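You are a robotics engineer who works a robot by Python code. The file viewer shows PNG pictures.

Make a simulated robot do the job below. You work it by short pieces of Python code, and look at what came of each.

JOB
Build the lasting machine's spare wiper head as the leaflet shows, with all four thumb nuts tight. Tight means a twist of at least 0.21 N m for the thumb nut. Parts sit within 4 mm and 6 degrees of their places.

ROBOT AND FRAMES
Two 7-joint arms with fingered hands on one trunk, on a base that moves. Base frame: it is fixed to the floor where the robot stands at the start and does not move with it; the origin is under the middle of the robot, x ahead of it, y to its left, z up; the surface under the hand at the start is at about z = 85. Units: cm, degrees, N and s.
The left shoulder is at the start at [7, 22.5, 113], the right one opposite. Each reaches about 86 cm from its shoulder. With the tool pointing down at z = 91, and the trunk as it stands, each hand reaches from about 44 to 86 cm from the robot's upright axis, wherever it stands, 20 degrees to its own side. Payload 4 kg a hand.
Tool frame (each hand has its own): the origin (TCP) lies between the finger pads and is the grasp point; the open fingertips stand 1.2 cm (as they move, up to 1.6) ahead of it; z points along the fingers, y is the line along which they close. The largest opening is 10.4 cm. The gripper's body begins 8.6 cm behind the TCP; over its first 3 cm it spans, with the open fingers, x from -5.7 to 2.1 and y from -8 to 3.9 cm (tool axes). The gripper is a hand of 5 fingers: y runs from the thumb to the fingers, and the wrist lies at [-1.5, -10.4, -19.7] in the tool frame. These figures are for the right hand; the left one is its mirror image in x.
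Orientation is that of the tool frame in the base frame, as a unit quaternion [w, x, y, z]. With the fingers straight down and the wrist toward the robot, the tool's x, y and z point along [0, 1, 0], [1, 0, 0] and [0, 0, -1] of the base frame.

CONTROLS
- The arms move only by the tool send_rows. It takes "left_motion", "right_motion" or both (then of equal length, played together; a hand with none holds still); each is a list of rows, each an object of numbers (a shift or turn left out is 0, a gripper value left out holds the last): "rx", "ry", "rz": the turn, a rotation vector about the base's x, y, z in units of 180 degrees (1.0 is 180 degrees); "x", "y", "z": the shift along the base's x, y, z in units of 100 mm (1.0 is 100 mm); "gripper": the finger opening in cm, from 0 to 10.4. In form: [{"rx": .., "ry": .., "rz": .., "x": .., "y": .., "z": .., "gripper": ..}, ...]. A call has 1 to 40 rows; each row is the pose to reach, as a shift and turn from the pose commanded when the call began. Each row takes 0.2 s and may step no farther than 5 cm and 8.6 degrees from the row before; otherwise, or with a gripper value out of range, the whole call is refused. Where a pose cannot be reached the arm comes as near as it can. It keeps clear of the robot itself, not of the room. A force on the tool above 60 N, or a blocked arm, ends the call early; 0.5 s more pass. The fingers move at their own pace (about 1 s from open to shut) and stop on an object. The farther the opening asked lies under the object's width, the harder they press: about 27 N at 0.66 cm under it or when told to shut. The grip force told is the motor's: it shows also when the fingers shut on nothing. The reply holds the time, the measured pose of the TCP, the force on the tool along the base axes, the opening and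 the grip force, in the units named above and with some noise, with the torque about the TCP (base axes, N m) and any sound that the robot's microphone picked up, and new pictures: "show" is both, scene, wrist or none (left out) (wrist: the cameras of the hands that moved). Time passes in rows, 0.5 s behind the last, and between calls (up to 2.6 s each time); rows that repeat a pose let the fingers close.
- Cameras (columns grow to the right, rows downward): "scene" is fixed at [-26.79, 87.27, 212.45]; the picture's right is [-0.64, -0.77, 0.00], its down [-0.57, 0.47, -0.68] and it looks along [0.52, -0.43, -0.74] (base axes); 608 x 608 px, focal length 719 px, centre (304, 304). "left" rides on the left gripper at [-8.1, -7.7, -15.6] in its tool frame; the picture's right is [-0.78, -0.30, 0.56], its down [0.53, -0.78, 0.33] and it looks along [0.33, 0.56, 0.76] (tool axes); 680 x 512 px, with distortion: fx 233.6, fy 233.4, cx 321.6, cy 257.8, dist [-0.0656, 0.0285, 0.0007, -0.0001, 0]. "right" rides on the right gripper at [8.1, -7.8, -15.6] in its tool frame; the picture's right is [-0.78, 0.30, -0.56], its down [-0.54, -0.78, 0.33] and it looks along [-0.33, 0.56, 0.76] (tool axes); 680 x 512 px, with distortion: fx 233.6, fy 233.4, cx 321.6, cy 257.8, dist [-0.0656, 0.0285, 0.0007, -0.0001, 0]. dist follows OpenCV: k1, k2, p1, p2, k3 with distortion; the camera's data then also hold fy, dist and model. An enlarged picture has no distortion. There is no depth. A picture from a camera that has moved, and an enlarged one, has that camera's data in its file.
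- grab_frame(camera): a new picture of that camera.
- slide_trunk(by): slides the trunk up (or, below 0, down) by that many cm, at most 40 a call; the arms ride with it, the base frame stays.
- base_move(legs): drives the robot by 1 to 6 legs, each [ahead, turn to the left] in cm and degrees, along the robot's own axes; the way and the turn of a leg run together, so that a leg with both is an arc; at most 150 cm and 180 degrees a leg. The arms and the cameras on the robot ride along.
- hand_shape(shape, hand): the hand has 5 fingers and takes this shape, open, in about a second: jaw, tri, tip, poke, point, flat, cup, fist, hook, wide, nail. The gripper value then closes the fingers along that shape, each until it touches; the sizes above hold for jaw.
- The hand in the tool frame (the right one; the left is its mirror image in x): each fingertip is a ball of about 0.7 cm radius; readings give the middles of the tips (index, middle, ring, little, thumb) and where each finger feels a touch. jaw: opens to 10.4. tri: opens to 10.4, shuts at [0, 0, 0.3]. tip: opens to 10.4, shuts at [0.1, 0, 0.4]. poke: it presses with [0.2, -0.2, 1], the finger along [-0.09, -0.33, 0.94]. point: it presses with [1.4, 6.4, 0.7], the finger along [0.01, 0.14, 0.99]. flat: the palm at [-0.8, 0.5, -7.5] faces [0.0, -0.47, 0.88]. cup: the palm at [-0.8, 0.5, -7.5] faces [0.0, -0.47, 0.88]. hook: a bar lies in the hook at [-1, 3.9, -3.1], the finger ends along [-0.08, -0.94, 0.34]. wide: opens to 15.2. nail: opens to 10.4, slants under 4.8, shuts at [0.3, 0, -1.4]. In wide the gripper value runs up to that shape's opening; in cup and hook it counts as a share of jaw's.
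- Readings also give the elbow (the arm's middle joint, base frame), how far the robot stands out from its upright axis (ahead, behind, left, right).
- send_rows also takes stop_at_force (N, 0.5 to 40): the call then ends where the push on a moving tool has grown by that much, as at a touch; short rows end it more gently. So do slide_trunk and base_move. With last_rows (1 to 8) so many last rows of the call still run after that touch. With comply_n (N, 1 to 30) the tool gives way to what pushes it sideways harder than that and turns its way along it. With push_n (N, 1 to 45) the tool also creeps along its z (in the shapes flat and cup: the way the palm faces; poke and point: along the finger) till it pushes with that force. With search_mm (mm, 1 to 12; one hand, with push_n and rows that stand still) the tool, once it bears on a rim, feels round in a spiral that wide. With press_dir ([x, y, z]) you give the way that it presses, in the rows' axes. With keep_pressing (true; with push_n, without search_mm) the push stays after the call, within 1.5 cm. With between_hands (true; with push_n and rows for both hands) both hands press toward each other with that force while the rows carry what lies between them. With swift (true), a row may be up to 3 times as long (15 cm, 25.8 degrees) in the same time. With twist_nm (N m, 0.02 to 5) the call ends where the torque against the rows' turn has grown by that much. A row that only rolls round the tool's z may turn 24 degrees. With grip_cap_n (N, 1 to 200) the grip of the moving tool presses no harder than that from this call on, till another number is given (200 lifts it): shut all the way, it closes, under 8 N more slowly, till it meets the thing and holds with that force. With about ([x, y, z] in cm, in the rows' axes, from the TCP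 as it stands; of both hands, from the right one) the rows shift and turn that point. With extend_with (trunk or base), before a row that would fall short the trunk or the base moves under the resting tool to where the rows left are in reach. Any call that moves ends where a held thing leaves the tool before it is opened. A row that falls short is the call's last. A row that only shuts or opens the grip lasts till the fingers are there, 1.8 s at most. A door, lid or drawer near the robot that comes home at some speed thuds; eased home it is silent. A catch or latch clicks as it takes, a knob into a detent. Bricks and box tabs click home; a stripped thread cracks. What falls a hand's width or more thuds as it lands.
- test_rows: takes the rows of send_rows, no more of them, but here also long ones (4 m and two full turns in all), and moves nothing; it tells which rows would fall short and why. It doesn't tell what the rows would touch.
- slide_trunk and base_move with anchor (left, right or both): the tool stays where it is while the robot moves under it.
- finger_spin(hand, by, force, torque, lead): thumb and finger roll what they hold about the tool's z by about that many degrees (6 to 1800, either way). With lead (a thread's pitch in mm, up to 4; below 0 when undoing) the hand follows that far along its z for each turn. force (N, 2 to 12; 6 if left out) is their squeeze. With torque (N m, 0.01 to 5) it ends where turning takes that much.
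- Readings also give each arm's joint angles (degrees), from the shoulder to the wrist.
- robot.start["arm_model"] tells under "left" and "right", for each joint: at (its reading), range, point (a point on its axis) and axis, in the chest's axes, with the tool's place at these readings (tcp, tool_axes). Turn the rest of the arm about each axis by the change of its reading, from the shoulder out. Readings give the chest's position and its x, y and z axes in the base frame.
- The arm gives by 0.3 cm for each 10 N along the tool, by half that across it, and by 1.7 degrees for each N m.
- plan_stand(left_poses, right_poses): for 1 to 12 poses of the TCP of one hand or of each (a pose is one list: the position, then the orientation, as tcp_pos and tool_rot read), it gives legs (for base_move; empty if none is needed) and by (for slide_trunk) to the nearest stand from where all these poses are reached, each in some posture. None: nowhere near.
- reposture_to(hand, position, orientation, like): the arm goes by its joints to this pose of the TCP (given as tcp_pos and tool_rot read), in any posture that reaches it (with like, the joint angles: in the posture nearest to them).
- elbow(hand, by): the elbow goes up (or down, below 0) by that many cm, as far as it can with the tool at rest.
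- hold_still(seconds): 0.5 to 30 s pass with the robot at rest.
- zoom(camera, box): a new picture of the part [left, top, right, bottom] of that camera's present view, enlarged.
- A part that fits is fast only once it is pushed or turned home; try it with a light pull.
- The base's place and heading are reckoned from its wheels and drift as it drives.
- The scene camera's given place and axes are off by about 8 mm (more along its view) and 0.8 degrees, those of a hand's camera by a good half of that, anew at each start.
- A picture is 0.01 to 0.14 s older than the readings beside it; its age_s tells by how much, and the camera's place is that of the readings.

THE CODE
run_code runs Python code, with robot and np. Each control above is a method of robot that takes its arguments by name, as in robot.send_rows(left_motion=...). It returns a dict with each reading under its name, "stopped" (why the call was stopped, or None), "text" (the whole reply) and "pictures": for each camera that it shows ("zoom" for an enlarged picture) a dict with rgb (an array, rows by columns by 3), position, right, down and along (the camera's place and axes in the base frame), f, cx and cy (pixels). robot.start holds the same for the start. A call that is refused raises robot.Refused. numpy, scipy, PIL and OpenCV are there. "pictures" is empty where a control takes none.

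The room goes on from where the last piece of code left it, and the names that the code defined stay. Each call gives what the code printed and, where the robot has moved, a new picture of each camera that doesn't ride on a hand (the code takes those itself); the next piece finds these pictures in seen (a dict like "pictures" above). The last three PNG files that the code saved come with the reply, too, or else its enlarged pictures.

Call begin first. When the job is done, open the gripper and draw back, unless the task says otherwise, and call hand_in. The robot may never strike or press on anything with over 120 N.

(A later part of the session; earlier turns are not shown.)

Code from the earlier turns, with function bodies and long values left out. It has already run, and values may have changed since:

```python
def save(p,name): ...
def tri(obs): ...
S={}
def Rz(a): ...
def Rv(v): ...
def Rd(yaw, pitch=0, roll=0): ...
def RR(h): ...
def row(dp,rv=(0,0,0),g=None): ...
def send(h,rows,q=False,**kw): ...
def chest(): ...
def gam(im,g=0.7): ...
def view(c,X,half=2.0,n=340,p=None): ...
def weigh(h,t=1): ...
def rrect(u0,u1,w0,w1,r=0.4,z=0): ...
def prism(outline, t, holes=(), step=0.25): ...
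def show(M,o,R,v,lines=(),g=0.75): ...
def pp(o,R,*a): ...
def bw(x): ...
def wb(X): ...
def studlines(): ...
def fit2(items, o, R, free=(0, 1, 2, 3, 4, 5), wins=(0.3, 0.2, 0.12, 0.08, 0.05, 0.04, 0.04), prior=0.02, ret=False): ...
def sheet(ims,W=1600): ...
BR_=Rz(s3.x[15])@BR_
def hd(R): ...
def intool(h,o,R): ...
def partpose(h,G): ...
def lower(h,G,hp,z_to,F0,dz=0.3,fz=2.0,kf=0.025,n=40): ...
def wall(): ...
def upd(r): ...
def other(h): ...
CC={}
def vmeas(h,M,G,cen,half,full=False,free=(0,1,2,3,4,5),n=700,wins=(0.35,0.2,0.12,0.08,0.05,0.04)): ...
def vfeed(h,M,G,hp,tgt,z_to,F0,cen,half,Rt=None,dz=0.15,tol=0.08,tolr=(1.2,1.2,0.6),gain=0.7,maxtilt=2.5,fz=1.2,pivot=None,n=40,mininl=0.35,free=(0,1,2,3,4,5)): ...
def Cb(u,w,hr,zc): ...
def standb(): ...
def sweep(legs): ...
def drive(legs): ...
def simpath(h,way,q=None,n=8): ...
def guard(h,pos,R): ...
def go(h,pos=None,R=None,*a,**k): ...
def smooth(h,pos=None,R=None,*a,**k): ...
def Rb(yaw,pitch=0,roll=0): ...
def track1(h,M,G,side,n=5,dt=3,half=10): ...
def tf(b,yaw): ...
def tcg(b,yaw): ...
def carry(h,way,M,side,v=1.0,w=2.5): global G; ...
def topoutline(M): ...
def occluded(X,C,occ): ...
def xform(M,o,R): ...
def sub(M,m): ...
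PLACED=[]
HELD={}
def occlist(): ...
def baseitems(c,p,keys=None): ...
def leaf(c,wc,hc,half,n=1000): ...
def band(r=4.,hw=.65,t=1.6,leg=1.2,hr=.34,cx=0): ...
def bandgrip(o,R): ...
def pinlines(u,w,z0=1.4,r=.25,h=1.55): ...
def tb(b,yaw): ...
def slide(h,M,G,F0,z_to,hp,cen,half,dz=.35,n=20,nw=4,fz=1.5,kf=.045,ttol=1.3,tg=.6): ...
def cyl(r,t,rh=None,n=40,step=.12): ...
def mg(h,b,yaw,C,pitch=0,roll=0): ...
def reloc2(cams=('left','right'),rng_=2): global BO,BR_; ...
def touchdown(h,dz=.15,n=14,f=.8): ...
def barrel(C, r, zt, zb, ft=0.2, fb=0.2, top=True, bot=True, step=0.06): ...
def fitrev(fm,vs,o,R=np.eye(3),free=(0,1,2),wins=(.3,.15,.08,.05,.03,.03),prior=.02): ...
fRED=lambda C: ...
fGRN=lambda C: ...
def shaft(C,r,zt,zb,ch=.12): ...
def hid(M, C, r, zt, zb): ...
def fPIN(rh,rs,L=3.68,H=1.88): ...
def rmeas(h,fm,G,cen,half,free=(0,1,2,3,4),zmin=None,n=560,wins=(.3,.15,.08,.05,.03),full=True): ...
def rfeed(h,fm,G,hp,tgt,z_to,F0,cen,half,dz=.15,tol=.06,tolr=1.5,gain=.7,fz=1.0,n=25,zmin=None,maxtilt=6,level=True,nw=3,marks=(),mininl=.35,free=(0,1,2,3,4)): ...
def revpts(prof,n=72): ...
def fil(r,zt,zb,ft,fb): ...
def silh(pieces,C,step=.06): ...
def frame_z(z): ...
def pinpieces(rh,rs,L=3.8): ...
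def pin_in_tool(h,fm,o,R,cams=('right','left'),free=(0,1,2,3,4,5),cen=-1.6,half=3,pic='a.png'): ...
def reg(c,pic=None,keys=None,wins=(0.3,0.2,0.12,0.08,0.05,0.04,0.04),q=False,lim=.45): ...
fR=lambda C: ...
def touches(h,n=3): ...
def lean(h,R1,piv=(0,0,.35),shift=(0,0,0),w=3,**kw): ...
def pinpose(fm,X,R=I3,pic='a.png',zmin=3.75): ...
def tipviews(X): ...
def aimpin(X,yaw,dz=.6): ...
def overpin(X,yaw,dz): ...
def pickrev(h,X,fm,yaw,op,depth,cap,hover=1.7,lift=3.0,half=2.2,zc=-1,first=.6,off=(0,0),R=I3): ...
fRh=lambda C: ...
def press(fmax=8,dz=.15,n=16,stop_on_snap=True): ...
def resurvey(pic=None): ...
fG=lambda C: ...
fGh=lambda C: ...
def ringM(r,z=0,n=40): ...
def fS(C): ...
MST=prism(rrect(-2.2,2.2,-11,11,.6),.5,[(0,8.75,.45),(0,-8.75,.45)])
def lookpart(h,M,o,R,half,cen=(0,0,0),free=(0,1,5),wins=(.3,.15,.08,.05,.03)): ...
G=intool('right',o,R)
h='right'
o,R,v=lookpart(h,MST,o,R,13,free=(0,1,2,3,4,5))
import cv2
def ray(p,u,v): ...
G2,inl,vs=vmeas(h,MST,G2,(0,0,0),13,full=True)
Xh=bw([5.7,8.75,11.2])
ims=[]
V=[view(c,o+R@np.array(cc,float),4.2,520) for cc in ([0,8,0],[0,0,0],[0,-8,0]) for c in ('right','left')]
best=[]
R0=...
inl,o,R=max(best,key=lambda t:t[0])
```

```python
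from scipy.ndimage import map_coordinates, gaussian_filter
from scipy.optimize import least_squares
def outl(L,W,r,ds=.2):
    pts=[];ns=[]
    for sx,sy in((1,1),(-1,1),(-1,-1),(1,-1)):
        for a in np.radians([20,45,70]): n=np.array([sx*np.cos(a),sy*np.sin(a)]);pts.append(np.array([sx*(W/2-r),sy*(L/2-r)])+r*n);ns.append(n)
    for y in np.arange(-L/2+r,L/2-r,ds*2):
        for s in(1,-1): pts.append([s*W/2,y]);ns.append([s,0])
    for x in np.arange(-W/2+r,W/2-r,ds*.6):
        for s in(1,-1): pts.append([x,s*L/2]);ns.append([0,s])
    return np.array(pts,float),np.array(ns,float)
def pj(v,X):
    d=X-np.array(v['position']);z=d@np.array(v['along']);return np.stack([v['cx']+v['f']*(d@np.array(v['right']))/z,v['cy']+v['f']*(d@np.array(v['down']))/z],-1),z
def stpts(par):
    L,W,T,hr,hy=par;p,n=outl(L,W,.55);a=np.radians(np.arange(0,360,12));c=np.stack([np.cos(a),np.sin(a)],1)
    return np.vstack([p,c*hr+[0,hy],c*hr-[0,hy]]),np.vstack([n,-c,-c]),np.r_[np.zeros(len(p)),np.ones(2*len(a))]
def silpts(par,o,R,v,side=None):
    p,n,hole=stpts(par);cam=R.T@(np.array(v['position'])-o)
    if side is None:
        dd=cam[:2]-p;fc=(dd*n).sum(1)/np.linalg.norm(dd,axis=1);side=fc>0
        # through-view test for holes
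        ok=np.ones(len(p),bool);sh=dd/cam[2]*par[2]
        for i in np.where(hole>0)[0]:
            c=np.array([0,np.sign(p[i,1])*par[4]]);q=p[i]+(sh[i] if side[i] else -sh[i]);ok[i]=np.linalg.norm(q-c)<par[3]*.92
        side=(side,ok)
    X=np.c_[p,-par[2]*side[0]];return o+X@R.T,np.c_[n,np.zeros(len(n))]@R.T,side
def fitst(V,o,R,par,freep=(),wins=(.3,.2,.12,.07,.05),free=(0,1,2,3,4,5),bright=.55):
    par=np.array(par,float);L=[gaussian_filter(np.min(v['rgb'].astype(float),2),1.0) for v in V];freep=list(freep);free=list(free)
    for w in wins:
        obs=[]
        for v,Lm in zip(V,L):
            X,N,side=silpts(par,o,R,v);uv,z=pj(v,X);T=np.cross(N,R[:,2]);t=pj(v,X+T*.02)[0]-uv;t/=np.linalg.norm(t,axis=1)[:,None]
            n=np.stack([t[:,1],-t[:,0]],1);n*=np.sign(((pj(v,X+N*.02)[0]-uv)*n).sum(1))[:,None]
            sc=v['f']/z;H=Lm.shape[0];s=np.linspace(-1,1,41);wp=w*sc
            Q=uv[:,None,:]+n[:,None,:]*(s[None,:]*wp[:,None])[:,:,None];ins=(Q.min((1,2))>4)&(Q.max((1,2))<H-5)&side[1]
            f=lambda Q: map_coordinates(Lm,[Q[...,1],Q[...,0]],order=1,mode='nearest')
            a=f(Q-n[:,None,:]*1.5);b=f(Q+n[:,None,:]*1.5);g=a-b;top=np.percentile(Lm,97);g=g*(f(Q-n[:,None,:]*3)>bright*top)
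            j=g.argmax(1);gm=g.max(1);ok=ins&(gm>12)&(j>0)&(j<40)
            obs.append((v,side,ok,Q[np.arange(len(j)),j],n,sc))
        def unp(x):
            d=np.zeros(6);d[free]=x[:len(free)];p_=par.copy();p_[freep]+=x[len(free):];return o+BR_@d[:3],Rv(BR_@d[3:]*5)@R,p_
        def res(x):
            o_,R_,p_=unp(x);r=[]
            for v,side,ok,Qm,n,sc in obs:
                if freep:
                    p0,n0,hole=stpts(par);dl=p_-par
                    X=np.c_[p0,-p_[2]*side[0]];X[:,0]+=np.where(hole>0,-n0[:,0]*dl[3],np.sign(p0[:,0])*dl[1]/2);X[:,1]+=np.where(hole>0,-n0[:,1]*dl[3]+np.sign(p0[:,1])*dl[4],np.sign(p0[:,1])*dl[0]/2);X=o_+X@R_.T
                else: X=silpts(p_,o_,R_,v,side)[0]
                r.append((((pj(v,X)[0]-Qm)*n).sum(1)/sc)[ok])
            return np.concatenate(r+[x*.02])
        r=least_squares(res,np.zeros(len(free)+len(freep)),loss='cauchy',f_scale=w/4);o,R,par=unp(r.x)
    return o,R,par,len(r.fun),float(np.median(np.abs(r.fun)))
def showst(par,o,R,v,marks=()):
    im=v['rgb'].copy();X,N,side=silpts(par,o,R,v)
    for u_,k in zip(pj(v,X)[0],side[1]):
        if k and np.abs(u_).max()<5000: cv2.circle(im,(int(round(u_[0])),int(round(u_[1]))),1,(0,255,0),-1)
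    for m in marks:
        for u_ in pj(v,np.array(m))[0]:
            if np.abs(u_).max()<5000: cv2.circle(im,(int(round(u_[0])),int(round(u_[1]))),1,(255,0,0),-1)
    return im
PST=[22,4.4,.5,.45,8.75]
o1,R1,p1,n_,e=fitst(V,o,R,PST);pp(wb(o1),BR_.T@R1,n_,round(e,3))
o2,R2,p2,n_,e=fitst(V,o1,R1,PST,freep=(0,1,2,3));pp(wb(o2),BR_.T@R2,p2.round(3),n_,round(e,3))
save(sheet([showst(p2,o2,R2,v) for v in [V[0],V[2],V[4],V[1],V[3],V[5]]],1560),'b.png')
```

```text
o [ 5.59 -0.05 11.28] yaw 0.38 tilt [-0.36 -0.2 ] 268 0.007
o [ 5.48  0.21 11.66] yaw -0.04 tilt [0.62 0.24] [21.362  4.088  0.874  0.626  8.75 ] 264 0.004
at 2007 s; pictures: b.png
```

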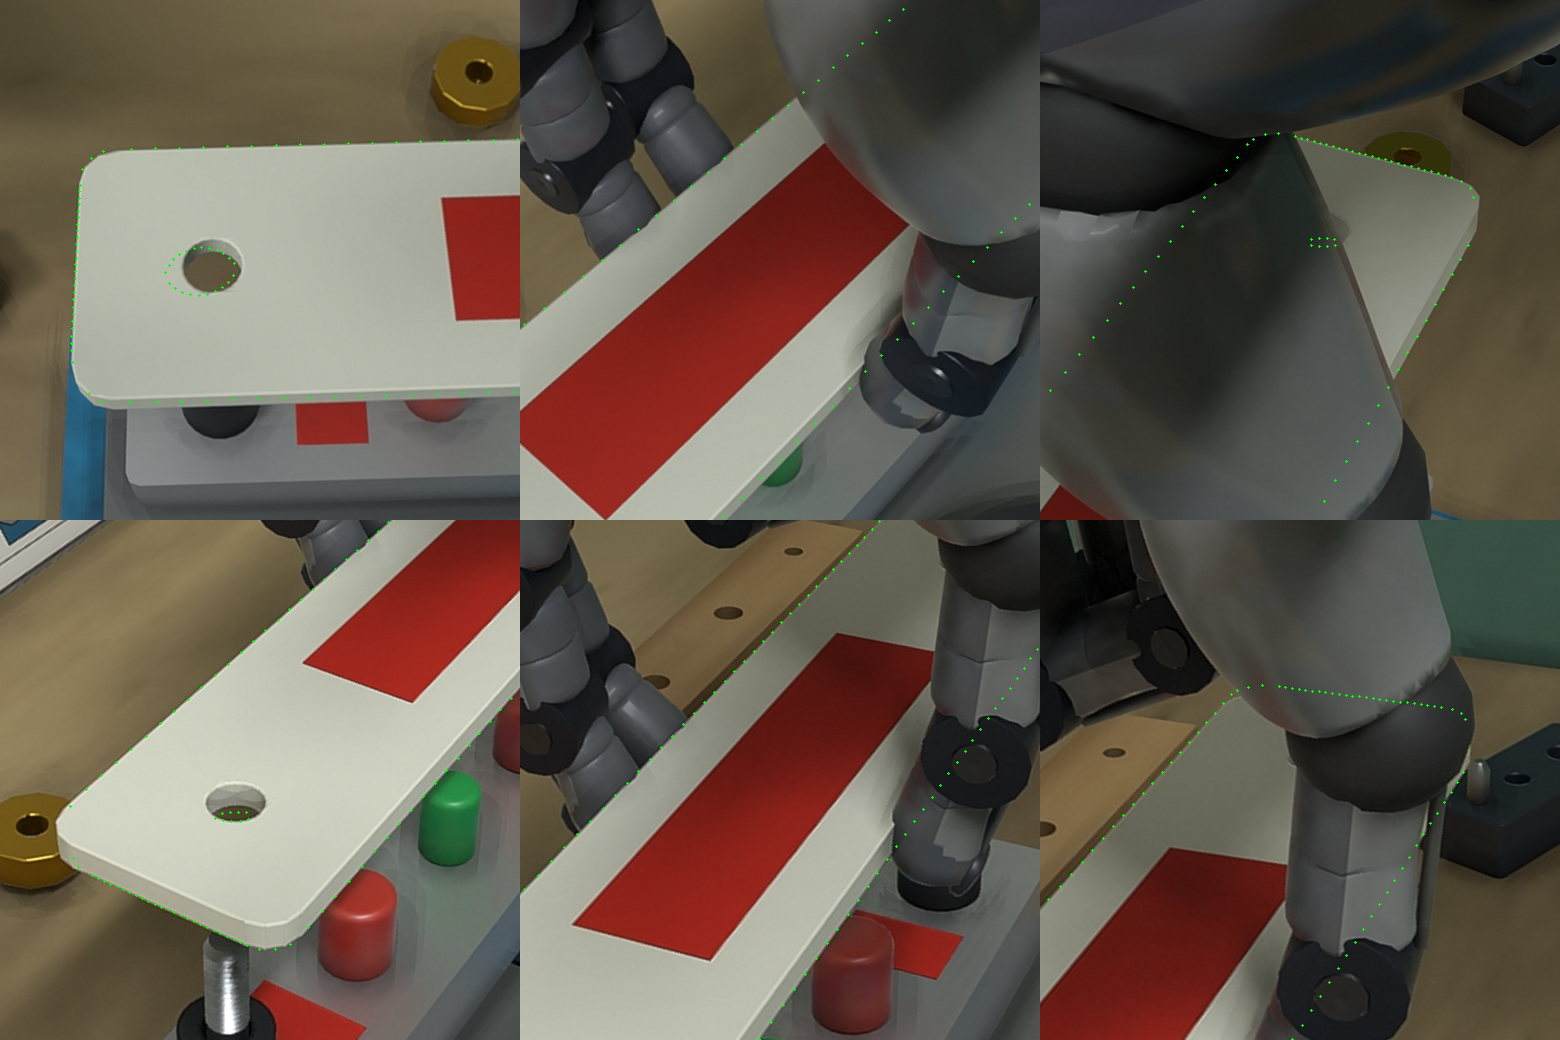

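```python
vmeas0=vmeas
def vmeas_st(h,M,G,cen,half,full=False,free=None,n=None,wins=None):
    for c in(h,other(h)): reg(c,q=True)
    o,R=partpose(h,G)
    V=[view(c,o+R@np.array(cc,float),4.2,460) for cc,c in (([0,8,0],'right'),([0,8,0],'left'),([0,0,0],'right'),([0,0,0],'left'),([0,-8,0],'right'))]
    o,R,p_,n_,e=fitst(V,o,R,PST,wins=(.4,.25,.15,.08,.05))
    global LASTV;LASTV=V
    return intool(h,o,R),(min(1,n_/260) if e<.02 else .2),[V[0],V[1],V[4]]
vmeas=vmeas_st
G=intool(h,o1,R1)
F0=weigh(h) if False else np.array(upd(robot.hold_still(seconds=1.5))[h+'_mean force']);print(F0)
res,G=vfeed(h,MST,G,[0,0,-.5],[5.75,0],9.0,F0,(0,0,0),13,Rt=BR_,dz=.5,tol=.12,tolr=(1.5,1.0,.6),nw=7,full=True,n=14,maxtilt=4)
```

```text
[-0.07 -0.21 -1.25]
(-0.14 -0.05 z10.79 y0.3 t0.4,-0.2 i1.00|0.0 0.0 0.0) (-0.02 -0.03 z10.87 y-0.5 t0.8,-0.2 i1.00|0.2 0.2 0.2) (-0.01 -0.02 z10.43 y-0.4 t0.7,-0.1 i1.00|-0.0 0.1 -0.1) (-0.06 -0.03 z9.85 y0.4 t0.6,-0.1 i1.00|0.0 0.3 0.1) (-0.02 -0.03 z9.38 y0.5 t0.9,-0.2 i1.00|0.3 0.2 -0.2) (-0.01 0.08 z8.97 y-1.8 t1.0,0.4 i1.00|0.2 0.2 0.2) (-0.01 -0.09 z9.00 y1.1 t1.4,-0.3 i1.00|0.0 0.3 0.1) (0.00 -0.03 z9.03 y0.2 t0.5,0.1 i1.00|0.1 0.1 0.0) 
 done
at 2020 s; pictures: scene, a.png
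```

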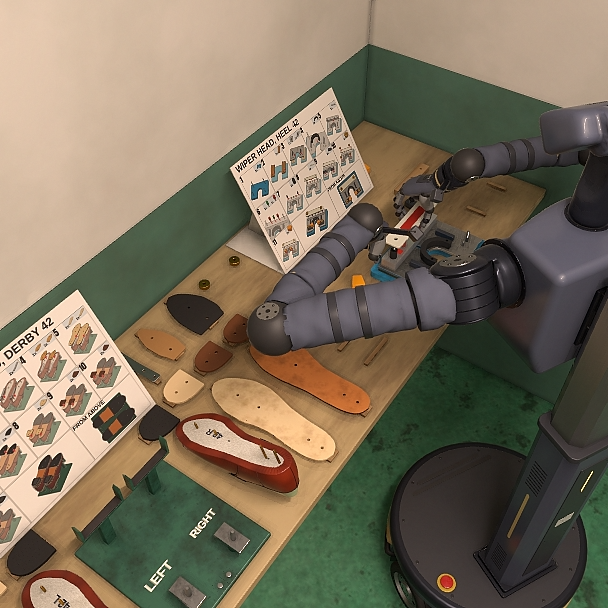

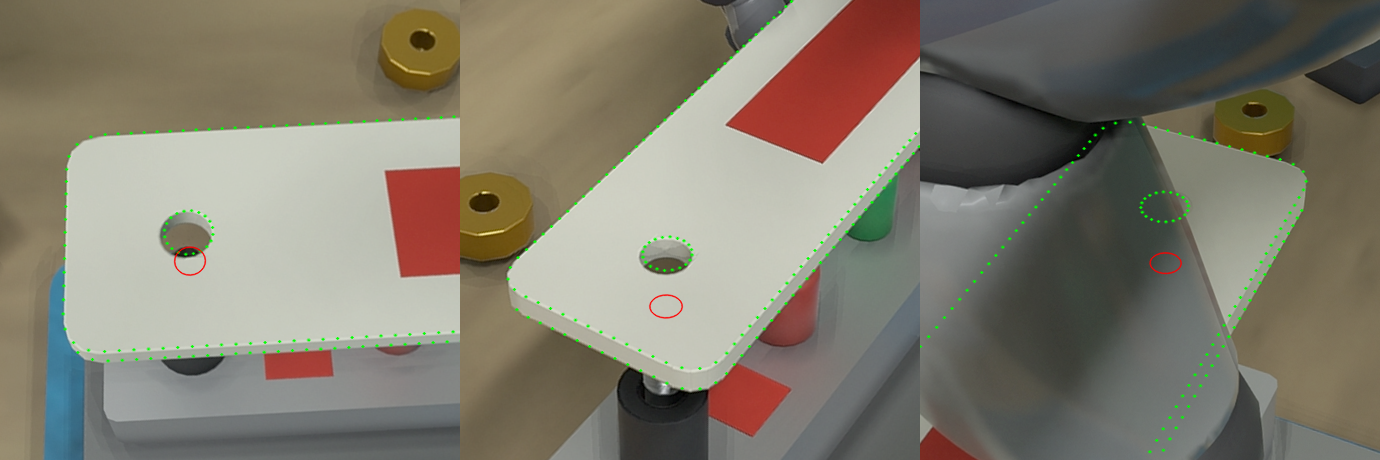

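```python
robot.hold_still(seconds=2.5)
res,G=vfeed(h,MST,G,[0,0,-.5],[5.75,0],7.55,F0,(0,0,0),13,Rt=BR_,dz=.22,tol=.08,tolr=(2.0,1.2,.55),nw=14,full=True,n=16,maxtilt=4,fz=1.0)
```

```text
(-0.01 -0.07 z9.03 y1.0 t0.4,0.1 i1.00|0.0 0.0 0.0) (-0.00 0.02 z8.99 y-0.1 t0.1,0.2 i1.00|0.1 0.2 -0.0) (-0.03 -0.06 z8.74 y-0.1 t0.1,0.2 i1.00|0.1 0.3 -0.0) (-0.01 -0.01 z8.49 y-0.1 t0.1,0.2 i1.00|0.1 0.3 -0.1) (0.02 -0.01 z8.32 y-0.1 t0.1,0.2 i1.00|0.1 0.1 0.2) (0.04 -0.01 z8.06 y-0.1 t0.2,0.1 i1.00|0.1 0.1 0.0) (-0.01 -0.00 z7.85 y-0.1 t0.0,0.1 i0.97|0.1 0.2 0.0) (0.03 -0.01 z7.61 y-0.1 t-0.0,0.1 i0.98|-0.1 0.2 -0.1) (0.03 -0.01 z7.61 y-0.1 t-0.0,0.1 i0.98|-0.1 0.2 -0.0) (-0.01 0.05 z7.47 y-0.1 t0.1,0.1 i0.96|0.0 0.1 0.1) 
 done
at 2048 s; pictures: scene, a.png
```

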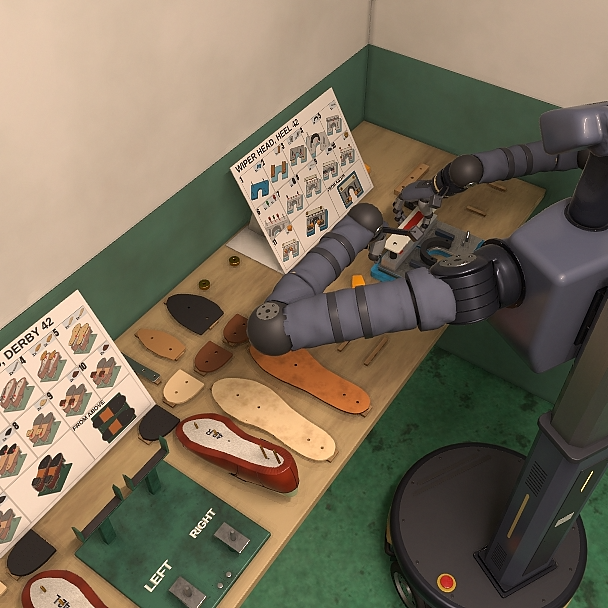

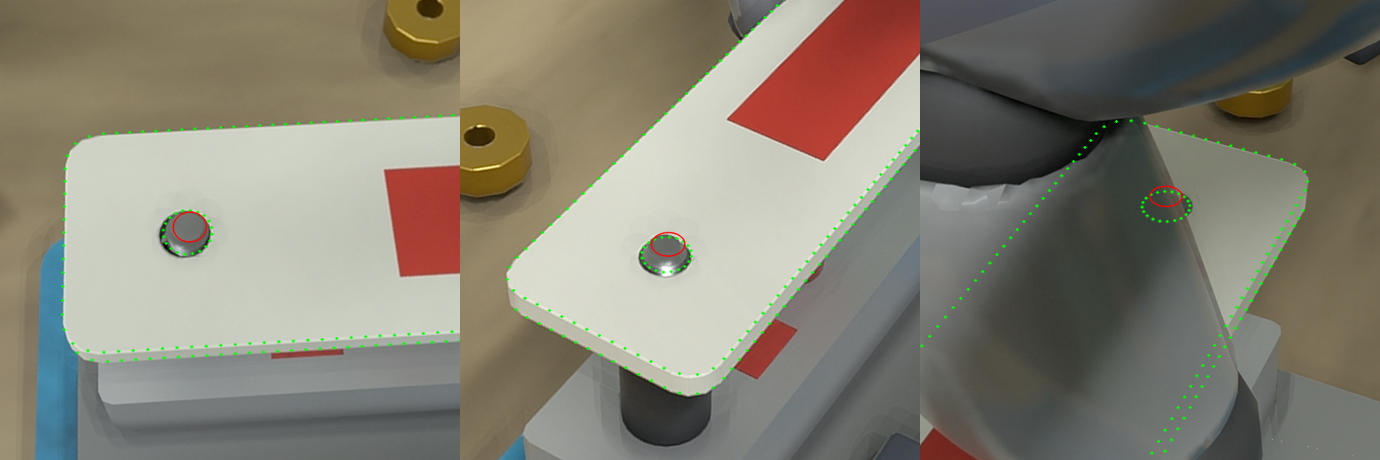

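```python
lower(h,G,[0,0,-.5],5.85,F0,dz=.22,fz=1.3)
G,inl,vs=vmeas(h,MST,G,(0,0,0),13);o,R=partpose(h,G);pp(wb(o),BR_.T@R,inl)
save(np.hstack([show(MST,o,R,v,studlines()) for v in vs]),'a.png')
```

```text
touch (5.80 -0.01 z7.28|0.0 0.2 -0.0) (5.63 0.14 z7.07|0.1 -0.0 -0.5) (5.84 0.01 z6.72|0.2 -0.0 -0.0) (5.61 0.03 z6.60|0.3 0.3 -0.1) (5.78 -0.04 z6.41|-0.4 0.1 -0.1) (5.70 -0.10 z6.31|0.1 0.2 0.0) (5.72 -0.04 z5.97|0.7 0.0 0.3) (5.74 -0.03 z5.92|0.1 0.5 2.8)
o [ 5.79 -0.04  6.5 ] yaw -0.15 tilt [ 0.37 -0.12] 0.9576923076923077
at 2054 s; pictures: scene, a.png
```

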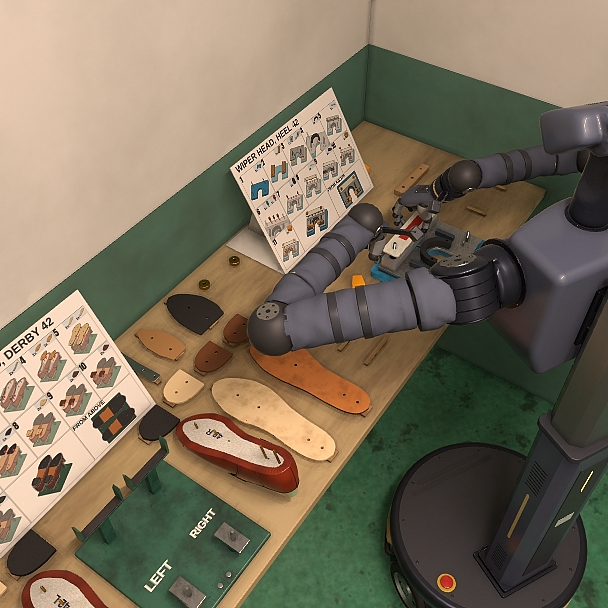

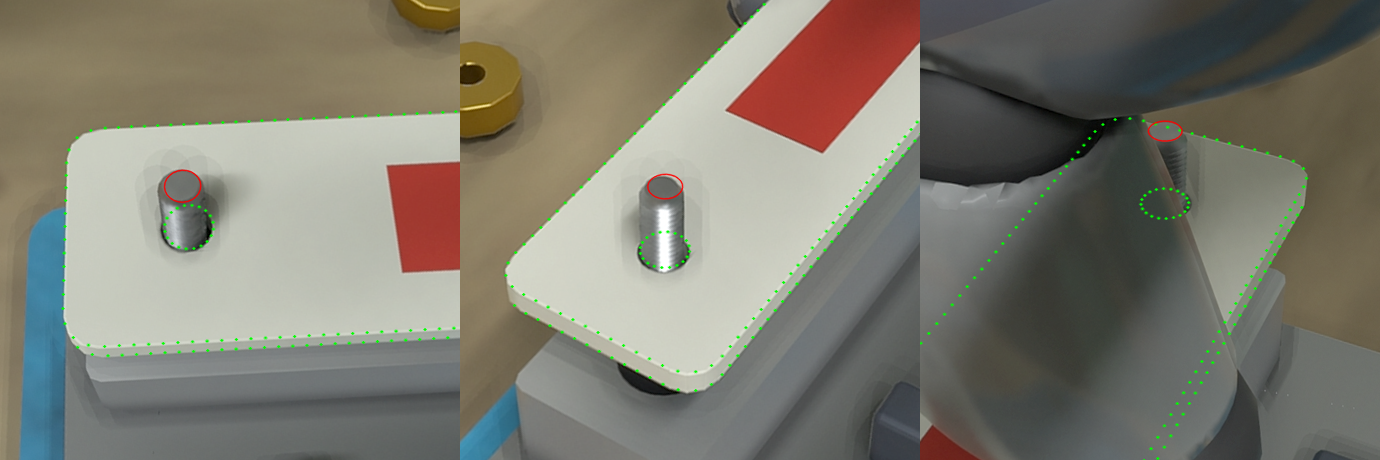

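```python
oST,RST=o.copy(),R.copy()
send(h,[row([0,0,0.05],g=6.2)]*3)
send(h,[row([0,0,0.5*i]) for i in range(1,13)],stop_at_force=3)
HELD.clear();vmeas=vmeas0
print([ (p[0],p[4],p[5]) for p in PLACED])
PLACED.append(['ST',MST,oST,RST,(0,-.5),True])
go(h,bw([11,-27,11]),Rb(0))
v=view(h,bw([11,-26,-1]),14,1000);save(gam(v['rgb']),'a.png')
print(wall())
```

```text
R t2056 p [ 58.44 -18.15  93.32] yaw 15.3 z [ 0.012 -0.014 -1.   ] F [0.1, -0.2, -0.3] T [-0.01, 0.03, -0.01] gap 6.33 gf 0.1 stop: None
R t2059 p [ 58.5  -18.17  99.2 ] yaw 15.3 z [ 0.011 -0.016 -1.   ] F [0.0, -0.2, -1.0] T [-0.02, 0.0, 0.0] gap 6.33 gf 0.2 stop: None
[('WR', (0,), True), ('WL', (0,), True), ('BD', (0, -2), False), ('BAR', (0, -2.2), True)]
NOT MOVED: right hand would fall short: row 20, 21, 22, 23, 24, 25, 26 (row 20: the arm is stretched; short by 0.9 cm and 6.0 degrees; no clear posture reaches the last pose from here; it does with the base 20.0 cm ahead and 0.0 to the left and the trunk moved by -15.0; with extend_with the robot looks for a place from which the rows are in reach)
right fingertips at the last pose, as now bent (base frame): 
Traceback (most recent call last):
  File "code241", line 8, in <module>
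    go(h,bw([11,-27,11]),Rb(0))
    ~~^^^^^^^^^^^^^^^^^^^^^^^^^
  File "code102", line 18, in go
    def go(h,pos=None,R=None,*a,**k): guard(h,pos,R);return _go(h,pos,R,*a,**k)
                                                            ~~~^^^^^^^^^^^^^^^^
  File "code23", line 10, in go
    if not t['text'].startswith('every'): print('NOT MOVED:',t['text'][:400]);raise RuntimeError('reach')
                                                                              ^^^^^^^^^^^^^^^^^^^^^^^^^^^
RuntimeError: reach
at 2059 s; pictures: scene
```

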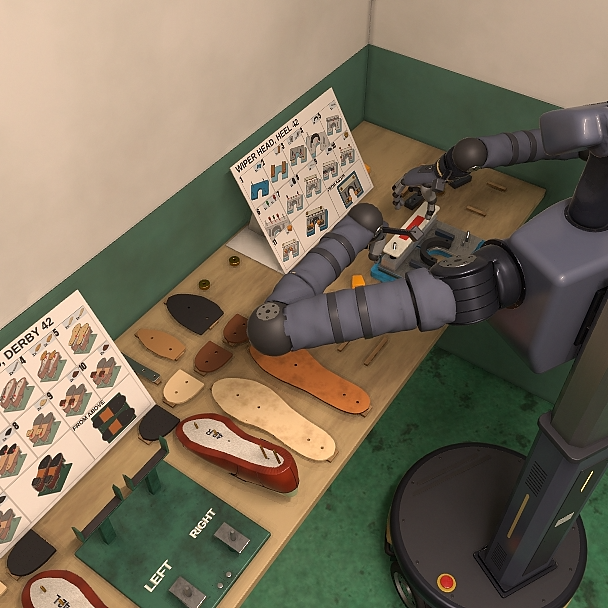

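```python
import types,dis
use={}
def gl(co):
    s={i.argval for i in dis.get_instructions(co) if i.opname=='LOAD_GLOBAL'}
    for c in co.co_consts:
        if isinstance(c,types.CodeType): s|=gl(c)
    return s
for n,f in list(globals().items()):
    if isinstance(f,types.FunctionType) and f.__globals__ is globals():
        for g_ in gl(f.__code__):
            if g_ in globals() and not callable(globals()[g_]) and not isinstance(globals()[g_],types.ModuleType): use.setdefault(g_,[]).append(n)
print({k:v[:5] for k,v in use.items()})
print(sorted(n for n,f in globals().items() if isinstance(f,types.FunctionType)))
print(Rb(0).round(2),R0.round(2))
```

```text
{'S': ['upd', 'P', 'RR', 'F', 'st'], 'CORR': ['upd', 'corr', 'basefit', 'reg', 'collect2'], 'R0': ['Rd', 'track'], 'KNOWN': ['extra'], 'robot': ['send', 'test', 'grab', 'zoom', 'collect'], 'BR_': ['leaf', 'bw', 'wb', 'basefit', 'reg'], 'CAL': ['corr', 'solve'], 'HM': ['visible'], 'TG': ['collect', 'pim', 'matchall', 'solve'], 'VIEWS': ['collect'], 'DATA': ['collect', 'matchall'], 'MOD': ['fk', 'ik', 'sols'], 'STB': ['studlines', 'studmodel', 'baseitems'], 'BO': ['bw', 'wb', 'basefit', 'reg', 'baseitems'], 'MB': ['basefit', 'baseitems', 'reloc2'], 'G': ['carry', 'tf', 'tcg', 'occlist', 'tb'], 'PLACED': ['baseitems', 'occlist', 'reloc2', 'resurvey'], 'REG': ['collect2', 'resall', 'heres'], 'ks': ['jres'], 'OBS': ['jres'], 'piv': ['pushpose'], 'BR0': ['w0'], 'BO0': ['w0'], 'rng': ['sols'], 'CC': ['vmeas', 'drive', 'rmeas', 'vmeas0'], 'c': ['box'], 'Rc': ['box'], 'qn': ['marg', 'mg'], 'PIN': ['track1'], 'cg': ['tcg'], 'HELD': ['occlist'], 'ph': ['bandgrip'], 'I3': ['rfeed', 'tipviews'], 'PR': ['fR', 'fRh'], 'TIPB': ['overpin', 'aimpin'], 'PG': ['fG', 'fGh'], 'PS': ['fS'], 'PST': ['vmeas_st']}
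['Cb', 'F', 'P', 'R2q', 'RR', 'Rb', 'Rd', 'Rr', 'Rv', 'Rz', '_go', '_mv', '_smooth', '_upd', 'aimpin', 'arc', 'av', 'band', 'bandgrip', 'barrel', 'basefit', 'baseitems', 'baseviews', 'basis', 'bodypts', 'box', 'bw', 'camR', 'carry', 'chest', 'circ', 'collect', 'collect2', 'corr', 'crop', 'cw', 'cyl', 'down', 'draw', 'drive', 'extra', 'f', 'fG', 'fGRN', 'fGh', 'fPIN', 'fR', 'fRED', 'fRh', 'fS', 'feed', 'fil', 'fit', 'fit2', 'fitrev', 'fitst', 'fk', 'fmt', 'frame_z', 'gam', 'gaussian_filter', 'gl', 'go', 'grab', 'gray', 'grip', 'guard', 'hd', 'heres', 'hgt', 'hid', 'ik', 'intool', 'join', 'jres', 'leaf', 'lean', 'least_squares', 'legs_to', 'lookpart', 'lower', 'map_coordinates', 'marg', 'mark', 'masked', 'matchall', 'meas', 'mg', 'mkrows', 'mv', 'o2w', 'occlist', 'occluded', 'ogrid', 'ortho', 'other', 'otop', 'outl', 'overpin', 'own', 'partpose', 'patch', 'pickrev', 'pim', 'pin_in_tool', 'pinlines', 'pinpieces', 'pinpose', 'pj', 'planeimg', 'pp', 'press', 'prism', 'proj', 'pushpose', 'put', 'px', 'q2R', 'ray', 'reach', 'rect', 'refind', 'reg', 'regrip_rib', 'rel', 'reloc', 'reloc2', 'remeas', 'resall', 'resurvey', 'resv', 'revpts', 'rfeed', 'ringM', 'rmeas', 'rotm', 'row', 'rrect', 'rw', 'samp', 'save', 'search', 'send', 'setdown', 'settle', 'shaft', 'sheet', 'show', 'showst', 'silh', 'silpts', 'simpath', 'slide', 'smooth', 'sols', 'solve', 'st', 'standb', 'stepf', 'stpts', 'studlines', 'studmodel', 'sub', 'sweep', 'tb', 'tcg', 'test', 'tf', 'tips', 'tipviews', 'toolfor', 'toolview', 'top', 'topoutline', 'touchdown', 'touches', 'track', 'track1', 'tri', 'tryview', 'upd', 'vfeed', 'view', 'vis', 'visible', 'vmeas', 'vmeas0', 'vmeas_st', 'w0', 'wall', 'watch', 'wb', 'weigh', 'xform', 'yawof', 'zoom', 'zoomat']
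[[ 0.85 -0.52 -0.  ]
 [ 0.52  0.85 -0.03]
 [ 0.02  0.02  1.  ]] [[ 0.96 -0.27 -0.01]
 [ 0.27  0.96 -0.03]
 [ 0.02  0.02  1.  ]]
at 2059 s; pictures: none, as the robot has not moved
```

```python
R0=np.array([[0,1,0],[1,0,0],[0,0,-1.]]).T
_Rd0=Rd
def Rd(*a,**k):
    global R0
    R0=np.array([[0,1,0],[1,0,0],[0,0,-1.]]).T
    return _Rd0(*a,**k)
print(Rb(0).round(2),RR(h).round(2))
assert np.abs(Rb(0)-RR(h)).max()<.05
go(h,bw([11,-27,11]),Rb(0))
v=view(h,bw([11,-26,-1]),14,1000);save(gam(v['rgb']),'a.png')
print(wall())
```

```text
[[-0.27  0.96  0.  ]
 [ 0.96  0.27  0.  ]
 [ 0.    0.   -1.  ]] [[-0.26  0.96  0.01]
 [ 0.96  0.26 -0.02]
 [-0.02  0.01 -1.  ]]
R t2062 p [ 70.57 -42.73  98.19] yaw 16.0 z [ 0.  0. -1.] F [-0.4, -0.8, -0.1] T [0.01, -0.03, 0.03] gap 6.33 gf 0.0 stop: None
(np.float64(15.9), np.float64(16.0))
at 2062 s; pictures: scene, a.png
```

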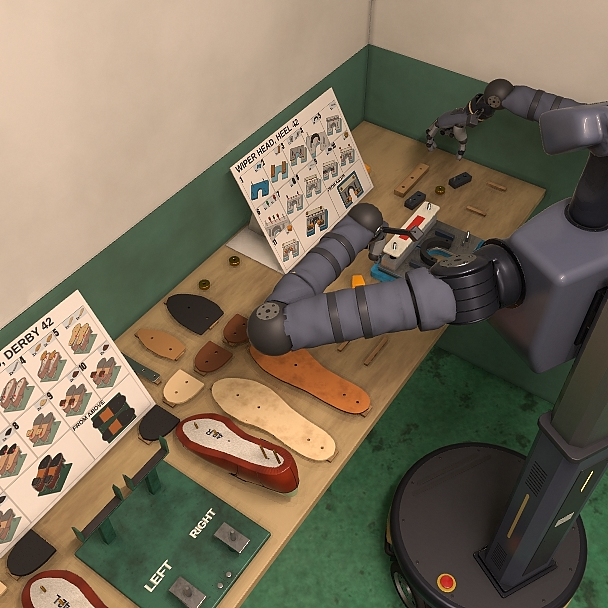

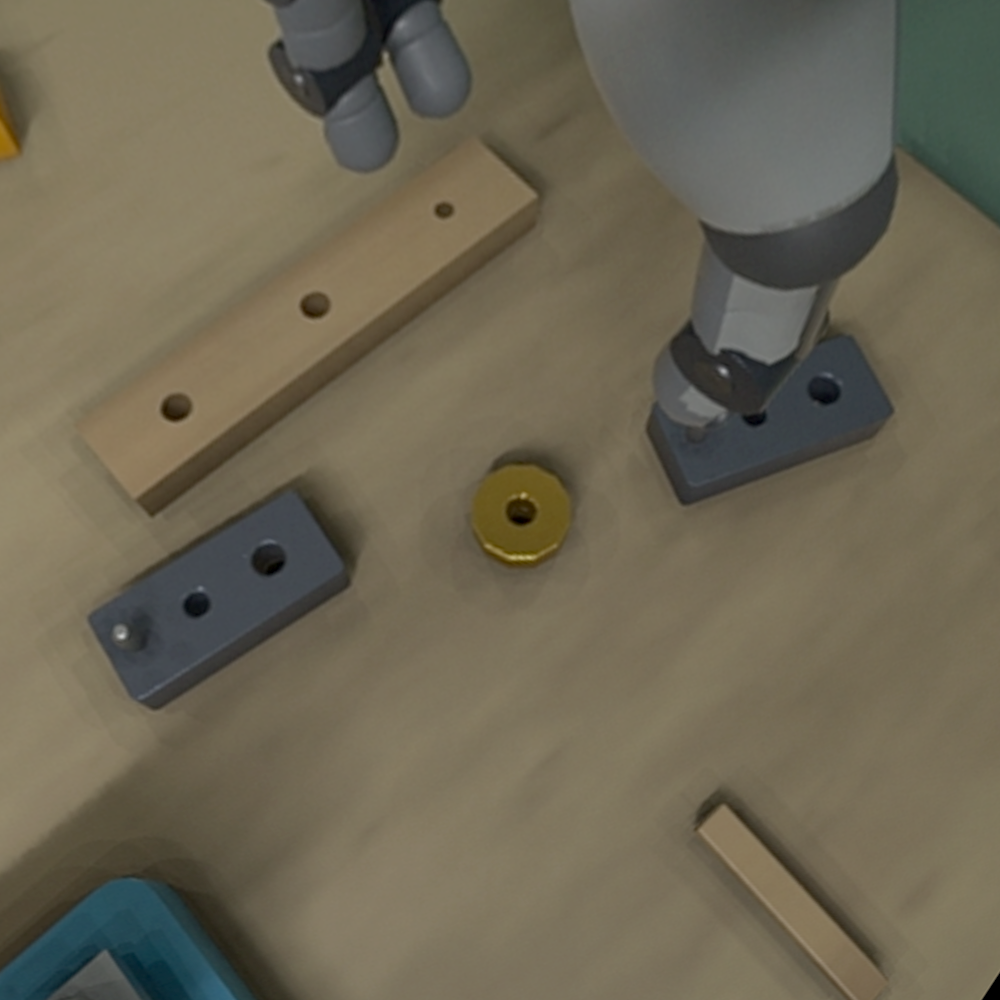

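```python
XC1=bw([14.3,-18.5,-.6]);VC=[]
for p_,yaw in (([19,-28,6],0),([13,-19.5,5],0),([9,-30,6],0)):
    go(h,bw(p_),Rb(yaw),q=True);robot.hold_still(seconds=.5);VC.append(view(h,XC1,4.6,780))
save(sheet([gam(v['rgb'],.6) for v in VC],1560),'a.png')
```

```text
Traceback (most recent call last):
  File "code244", line 4, in <module>
    go(h,bw(p_),Rb(yaw),q=True);robot.hold_still(seconds=.5);VC.append(view(h,XC1,4.6,780))
    ~~^^^^^^^^^^^^^^^^^^^^^^^^^
  File "code102", line 18, in go
    def go(h,pos=None,R=None,*a,**k): guard(h,pos,R);return _go(h,pos,R,*a,**k)
                                                            ~~~^^^^^^^^^^^^^^^^
  File "code23", line 11, in go
    r=mv(h,pos,R,g,v,w,q=True,**kw)
TypeError: mv() got multiple values for keyword argument 'q'
at 2062 s; pictures: scene
```

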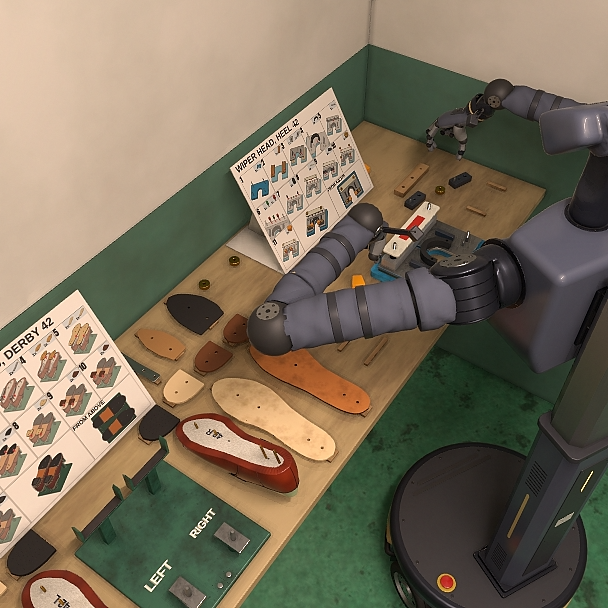

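```python
XC1=bw([14.3,-18.5,-.6]);VC=[]
for p_,yaw in (([19,-28,6],0),([14,-19.5,5],0),([8,-30,6],0)):
    go(h,bw(p_),Rb(yaw));upd(robot.hold_still(seconds=.5));VC.append(view(h,XC1,4.6,780))
save(sheet([gam(v['rgb'],.6) for v in VC],1560),'a.png')
```

```text
R t2064 p [ 78.55 -41.62  93.07] yaw 15.9 z [-0.001 -0.002 -1.   ] F [-0.2, 0.1, -0.4] T [-0.01, -0.02, -0.01] gap 6.29 gf 0.1 stop: None
R t2067 p [ 71.47 -34.76  92.18] yaw 16.0 z [ 0.006  0.001 -1.   ] F [0.0, -0.1, -0.9] T [-0.02, -0.01, -0.01] gap 6.29 gf 0.1 stop: None
R t2070 p [ 68.43 -46.63  93.05] yaw 15.4 z [ 0.007 -0.    -1.   ] F [-0.2, 0.4, -0.4] T [0.02, -0.01, 0.01] gap 6.29 gf 0.1 stop: None
at 2071 s; pictures: scene, a.png
```

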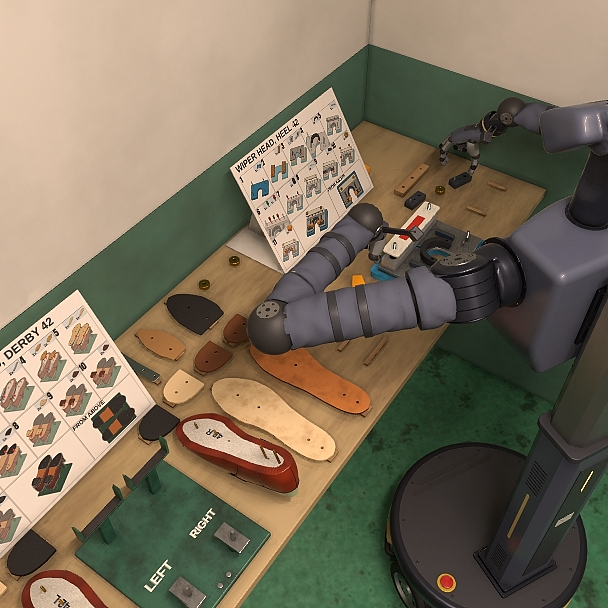

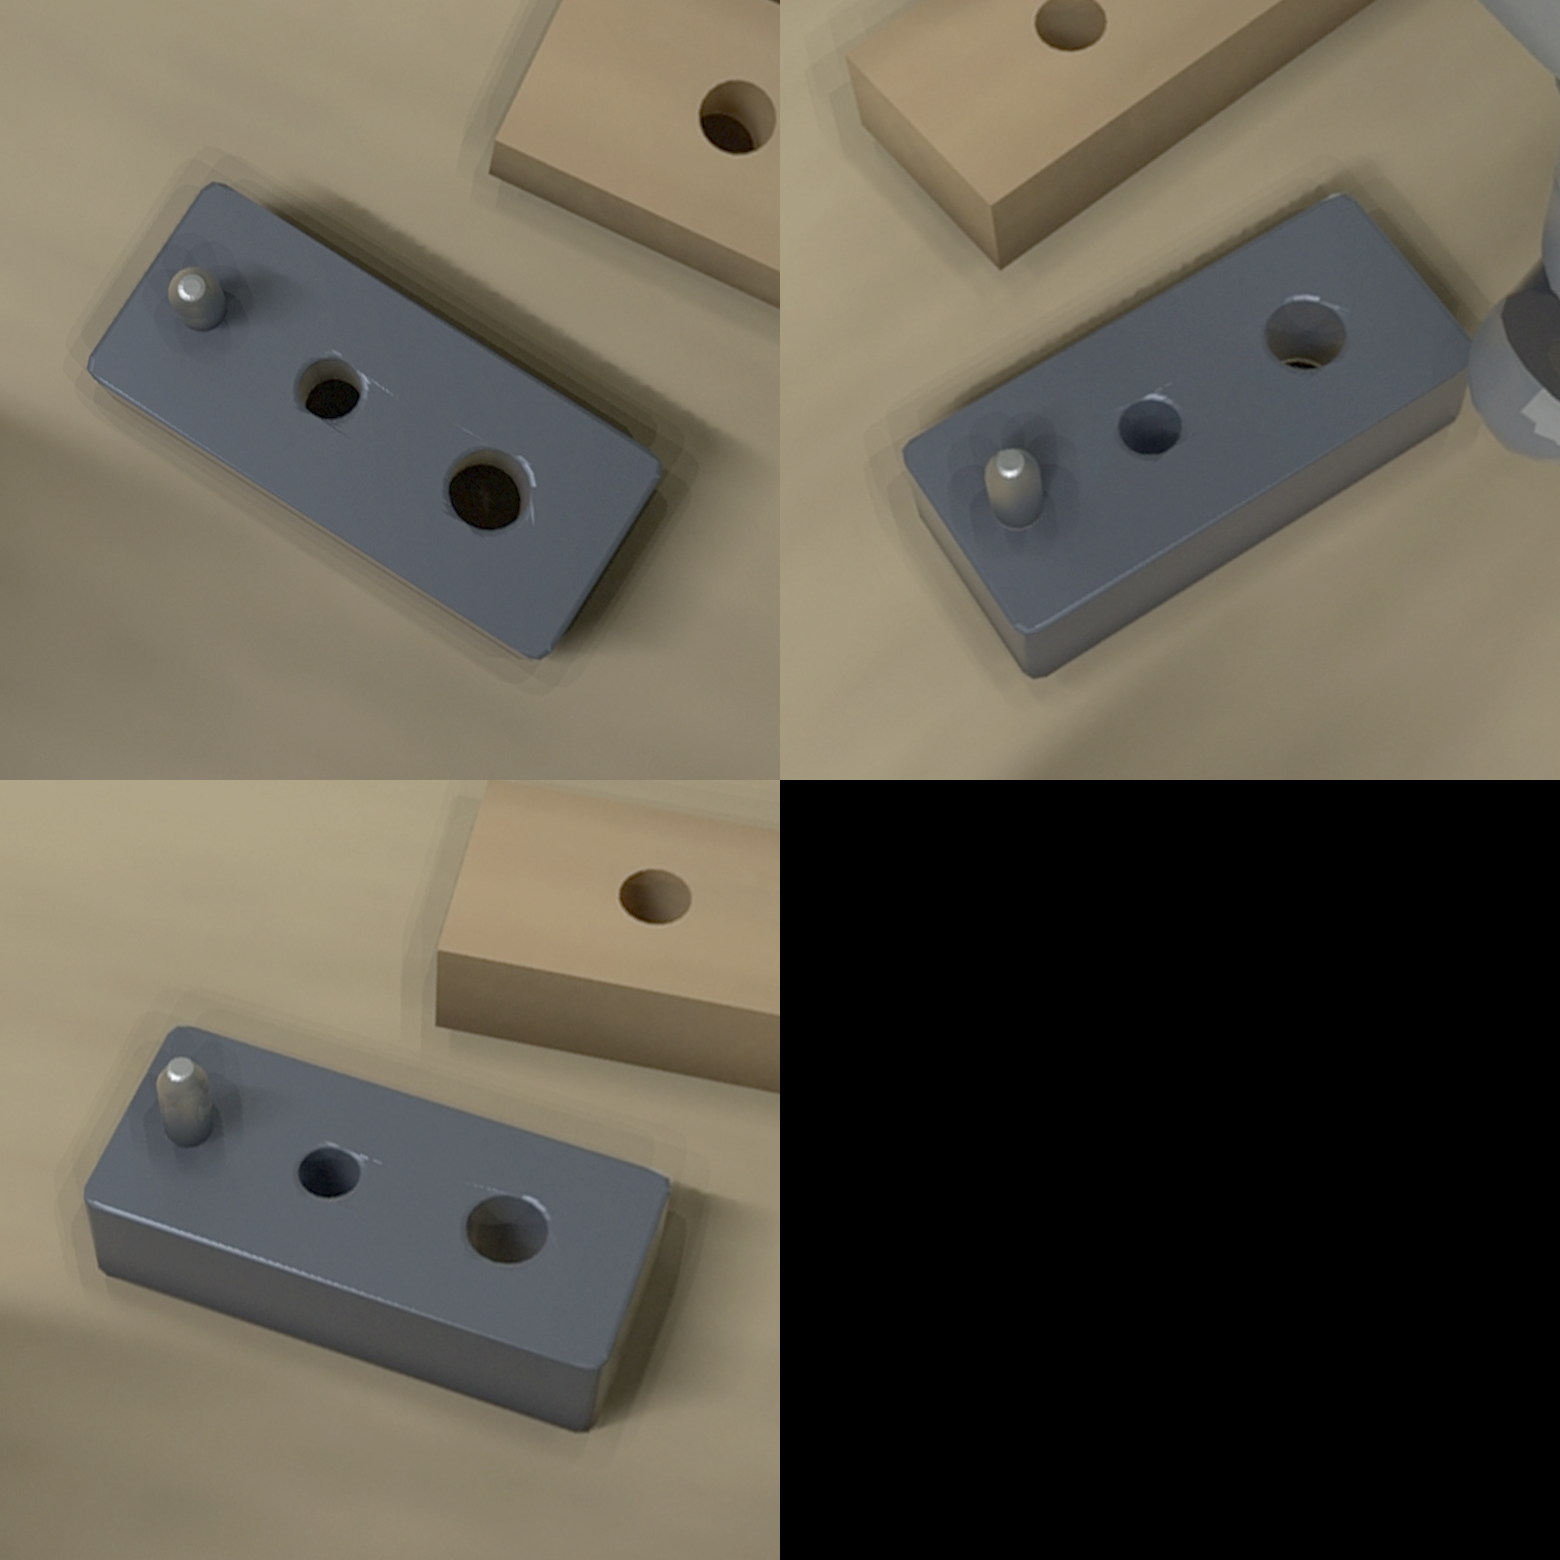

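```python
pts={'big':[(488,489),(1306-780,334),(507,1229-780)],'mid':[(329,387),(1150-780,426),(329,1171-780)],'tip':[(192,287),(1011-780,459),(180,1066-780)],
'c1':[(213,179),(900-780,447),(177,1021-780)],'c2':[(84,369),(1024-780,635),(82,1198-780)],'c3':[(543,664),(1477-780,357),(603,1369-780)],'c4':[(667,464),(1343-780,189),(673,1177-780)]}
Q={}
for k,pp_ in pts.items():
    Q[k],e_=tri([(v,*uv) for v,uv in zip(VC,pp_)]);print(k,wb(Q[k]).round(2),e_)
Xb,e_=tri([(VC[1],1036-780,683),(VC[2],100,1275-780)]);print(wb(Xb).round(2),e_)
ey=Q['tip']-Q['big'];ey[2]=0;ey/=np.linalg.norm(ey);Rc1=np.array([np.cross(ey,[0,0,1]),ey,[0,0,1]]).T
for k in Q: print(k,(Rc1.T@(Q[k]-Q['big'])).round(2))
print(hd(BR_.T@Rc1))
```

```text
big [ 13.67 -20.05  -0.29] [np.float64(0.03), np.float64(0.04), np.float64(0.04)]
mid [ 13.97 -17.88  -0.28] [np.float64(0.03), np.float64(0.04), np.float64(0.04)]
tip [ 14.19 -16.12   0.93] [np.float64(0.02), np.float64(0.04), np.float64(0.06)]
c1 [ 15.64 -15.56  -0.27] [np.float64(0.02), np.float64(0.03), np.float64(0.05)]
c2 [ 12.96 -15.19  -0.31] [np.float64(0.02), np.float64(0.04), np.float64(0.04)]
c3 [ 12.15 -21.43  -0.38] [np.float64(0.01), np.float64(0.01), np.float64(0.01)]
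c4 [ 14.83 -21.79  -0.32] [np.float64(0.0), np.float64(0.04), np.float64(0.04)]
[ 12.93 -15.23  -1.99] [np.float64(0.04), np.float64(0.04)]
big [0. 0. 0.]
mid [0.01 2.19 0.01]
tip [-0.    3.96  1.22]
c1 [1.36 4.71 0.02]
c2 [-1.35  4.72 -0.03]
c3 [-1.32 -1.57 -0.09]
c4 [ 1.38 -1.57 -0.03]
-7.6701634456782815
at 2071 s; pictures: none, as the robot has not moved
```

```python
PLACED[-1]=['ST',MST,wb(oST),BR_.T@RST,(0,-.5),True]
```

```text
at 2071 s; pictures: none, as the robot has not moved
```

```python
MC=prism(rrect(-1.35,1.35,-1.6,4.72,.2),1.7,[(0,0,.46),(0,2.16,.35)],step=.15)
oC1,RC1,inl=fit2([(MC,v) for v in VC],Q['big'],Rc1,free=(0,1,2,5),wins=(.2,.1,.06,.04));pp(wb(oC1),BR_.T@RC1,inl)
save(sheet([show(MC,oC1,RC1,v,g=.6) for v in VC[1:]],1560),'a.png')
zc=chest()[0][2];print(standb(),chest()[0],wb(chest()[0]))
def tab(u,w,hr,z=zc):
    s0=standb();off=Rz(-s0[2])@(wb(chest()[0])-[s0[0],s0[1],0]);o_=Rz(hr)@[off[0],off[1],0];C=Cb(u+o_[0],w+o_[1],hr,z)
    print('--- stand',u,w,hr,round(z))
    for hh,name,b_,yaws in (('right','FR',[-5.75,-8.75,3.5],(-60,-45,-30,0,30,60,90)),('right','FL',[-5.75,8.75,3.5],(-60,-45,-30,0,30,60,90)),('right','RR',[5.75,-8.75,8],(-60,-45,-30,0,30,60,90)),('right','RL',[5.75,8.75,8],(-60,-45,-30,0,30,60,90)),
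        ('left','FR',[-5.75,-8.75,3.5],(20,0,-30,-60,-90,-120,-150)),('left','FL',[-5.75,8.75,3.5],(20,0,-30,-60,-90,-120,-150)),('left','RR',[5.75,-8.75,8],(20,0,-30,-60,-90,-120,-150)),('left','RL',[5.75,8.75,8],(20,0,-30,-60,-90,-120,-150)),
        ('right','stg',[16,2,-.5],(-90,-75,-60,-30,0,30,60)),('left','stg',[16,2,-.5],(20,0,-30,-60,-90,-120,-150)),('right','C2',[8,-33,-.5],(-90,-75,-60,-30,-15,30,60))):
        print(hh,name,' '.join('%d:%s'%(y,mg(hh,b_,y,C)) for y in yaws))
tab(*standb());tab(-47,24,-23)
```

```text
o [ 13.65 -20.01  -0.3 ] yaw -7.54 tilt [0. 0.] 0.6151202749140894
[-39.56679358  23.84506193 -28.57283893] [  8.22  -7.23 123.94] [-39.40847785  24.18482086  36.77855318]
--- stand -39.5667935763197 23.84506192874276 -28.57283893497366 124
right FR -60:11 -45:18 -30:16 0:18/14 30:26/14 60:38/15 90:38
right FL -60:8 -45:8 -30:11 0:15 30:18 60:27 90:38
right RR -60:18 -45:25 -30:33 0:38 30:47 60:46 90:29
right RL -60:14 -45:17 -30:22 0:35 30:39 60:41 90:34
left FR 20:5 0:10 -30:21 -60:30 -90:35 -120:33 -150:26
left FL 20:7 0:7 -30:12 -60:10 -90:15 -120:24 -150:35
left RR 20:12 0:18 -30:30 -60:37 -90:39 -120:34 -150:24
left RL 20:13 0:14 -30:19 -60:20 -90:28 -120:40 -150:34
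right stg -90:2 -75:10 -60:16 -30:26 0:33 30:34 60:27
left stg 20:16 0:25 -30:44 -60:54 -90:53 -120:45 -150:27
right C2 -90:30 -75:37 -60:46 -30:62 -15:63 30:33 60:-
--- stand -47 24 -23 124
right FR -60:14 -45:22 -30:26 0:28 30:36/15 60:48 90:36
right FL -60:10 -45:11 -30:16 0:25 30:28 60:38 90:46
right RR -60:21 -45:28 -30:36 0:50 30:58 60:44 90:26
right RL -60:15 -45:20 -30:26 0:38 30:42 60:39 90:30
left FR 20:3 0:10 -30:20 -60:28 -90:30 -120:25 -150:14
left FL 20:10 0:11 -30:22 -60:23 -90:30 -120:41 -150:38
left RR 20:5 0:14 -30:24 -60:30 -90:28 -120:18 -150:-
left RL 20:15 0:21 -30:35 -60:38 -90:48 -120:43 -150:26
right stg -90:- -75:- -60:10 -30:23 0:29 30:29 60:-
left stg 20:23 0:31 -30:39 -60:42 -90:36 -120:- -150:-
right C2 -90:26 -75:41 -60:49 -30:52 -15:48 30:- 60:-
at 2071 s; pictures: a.png
```

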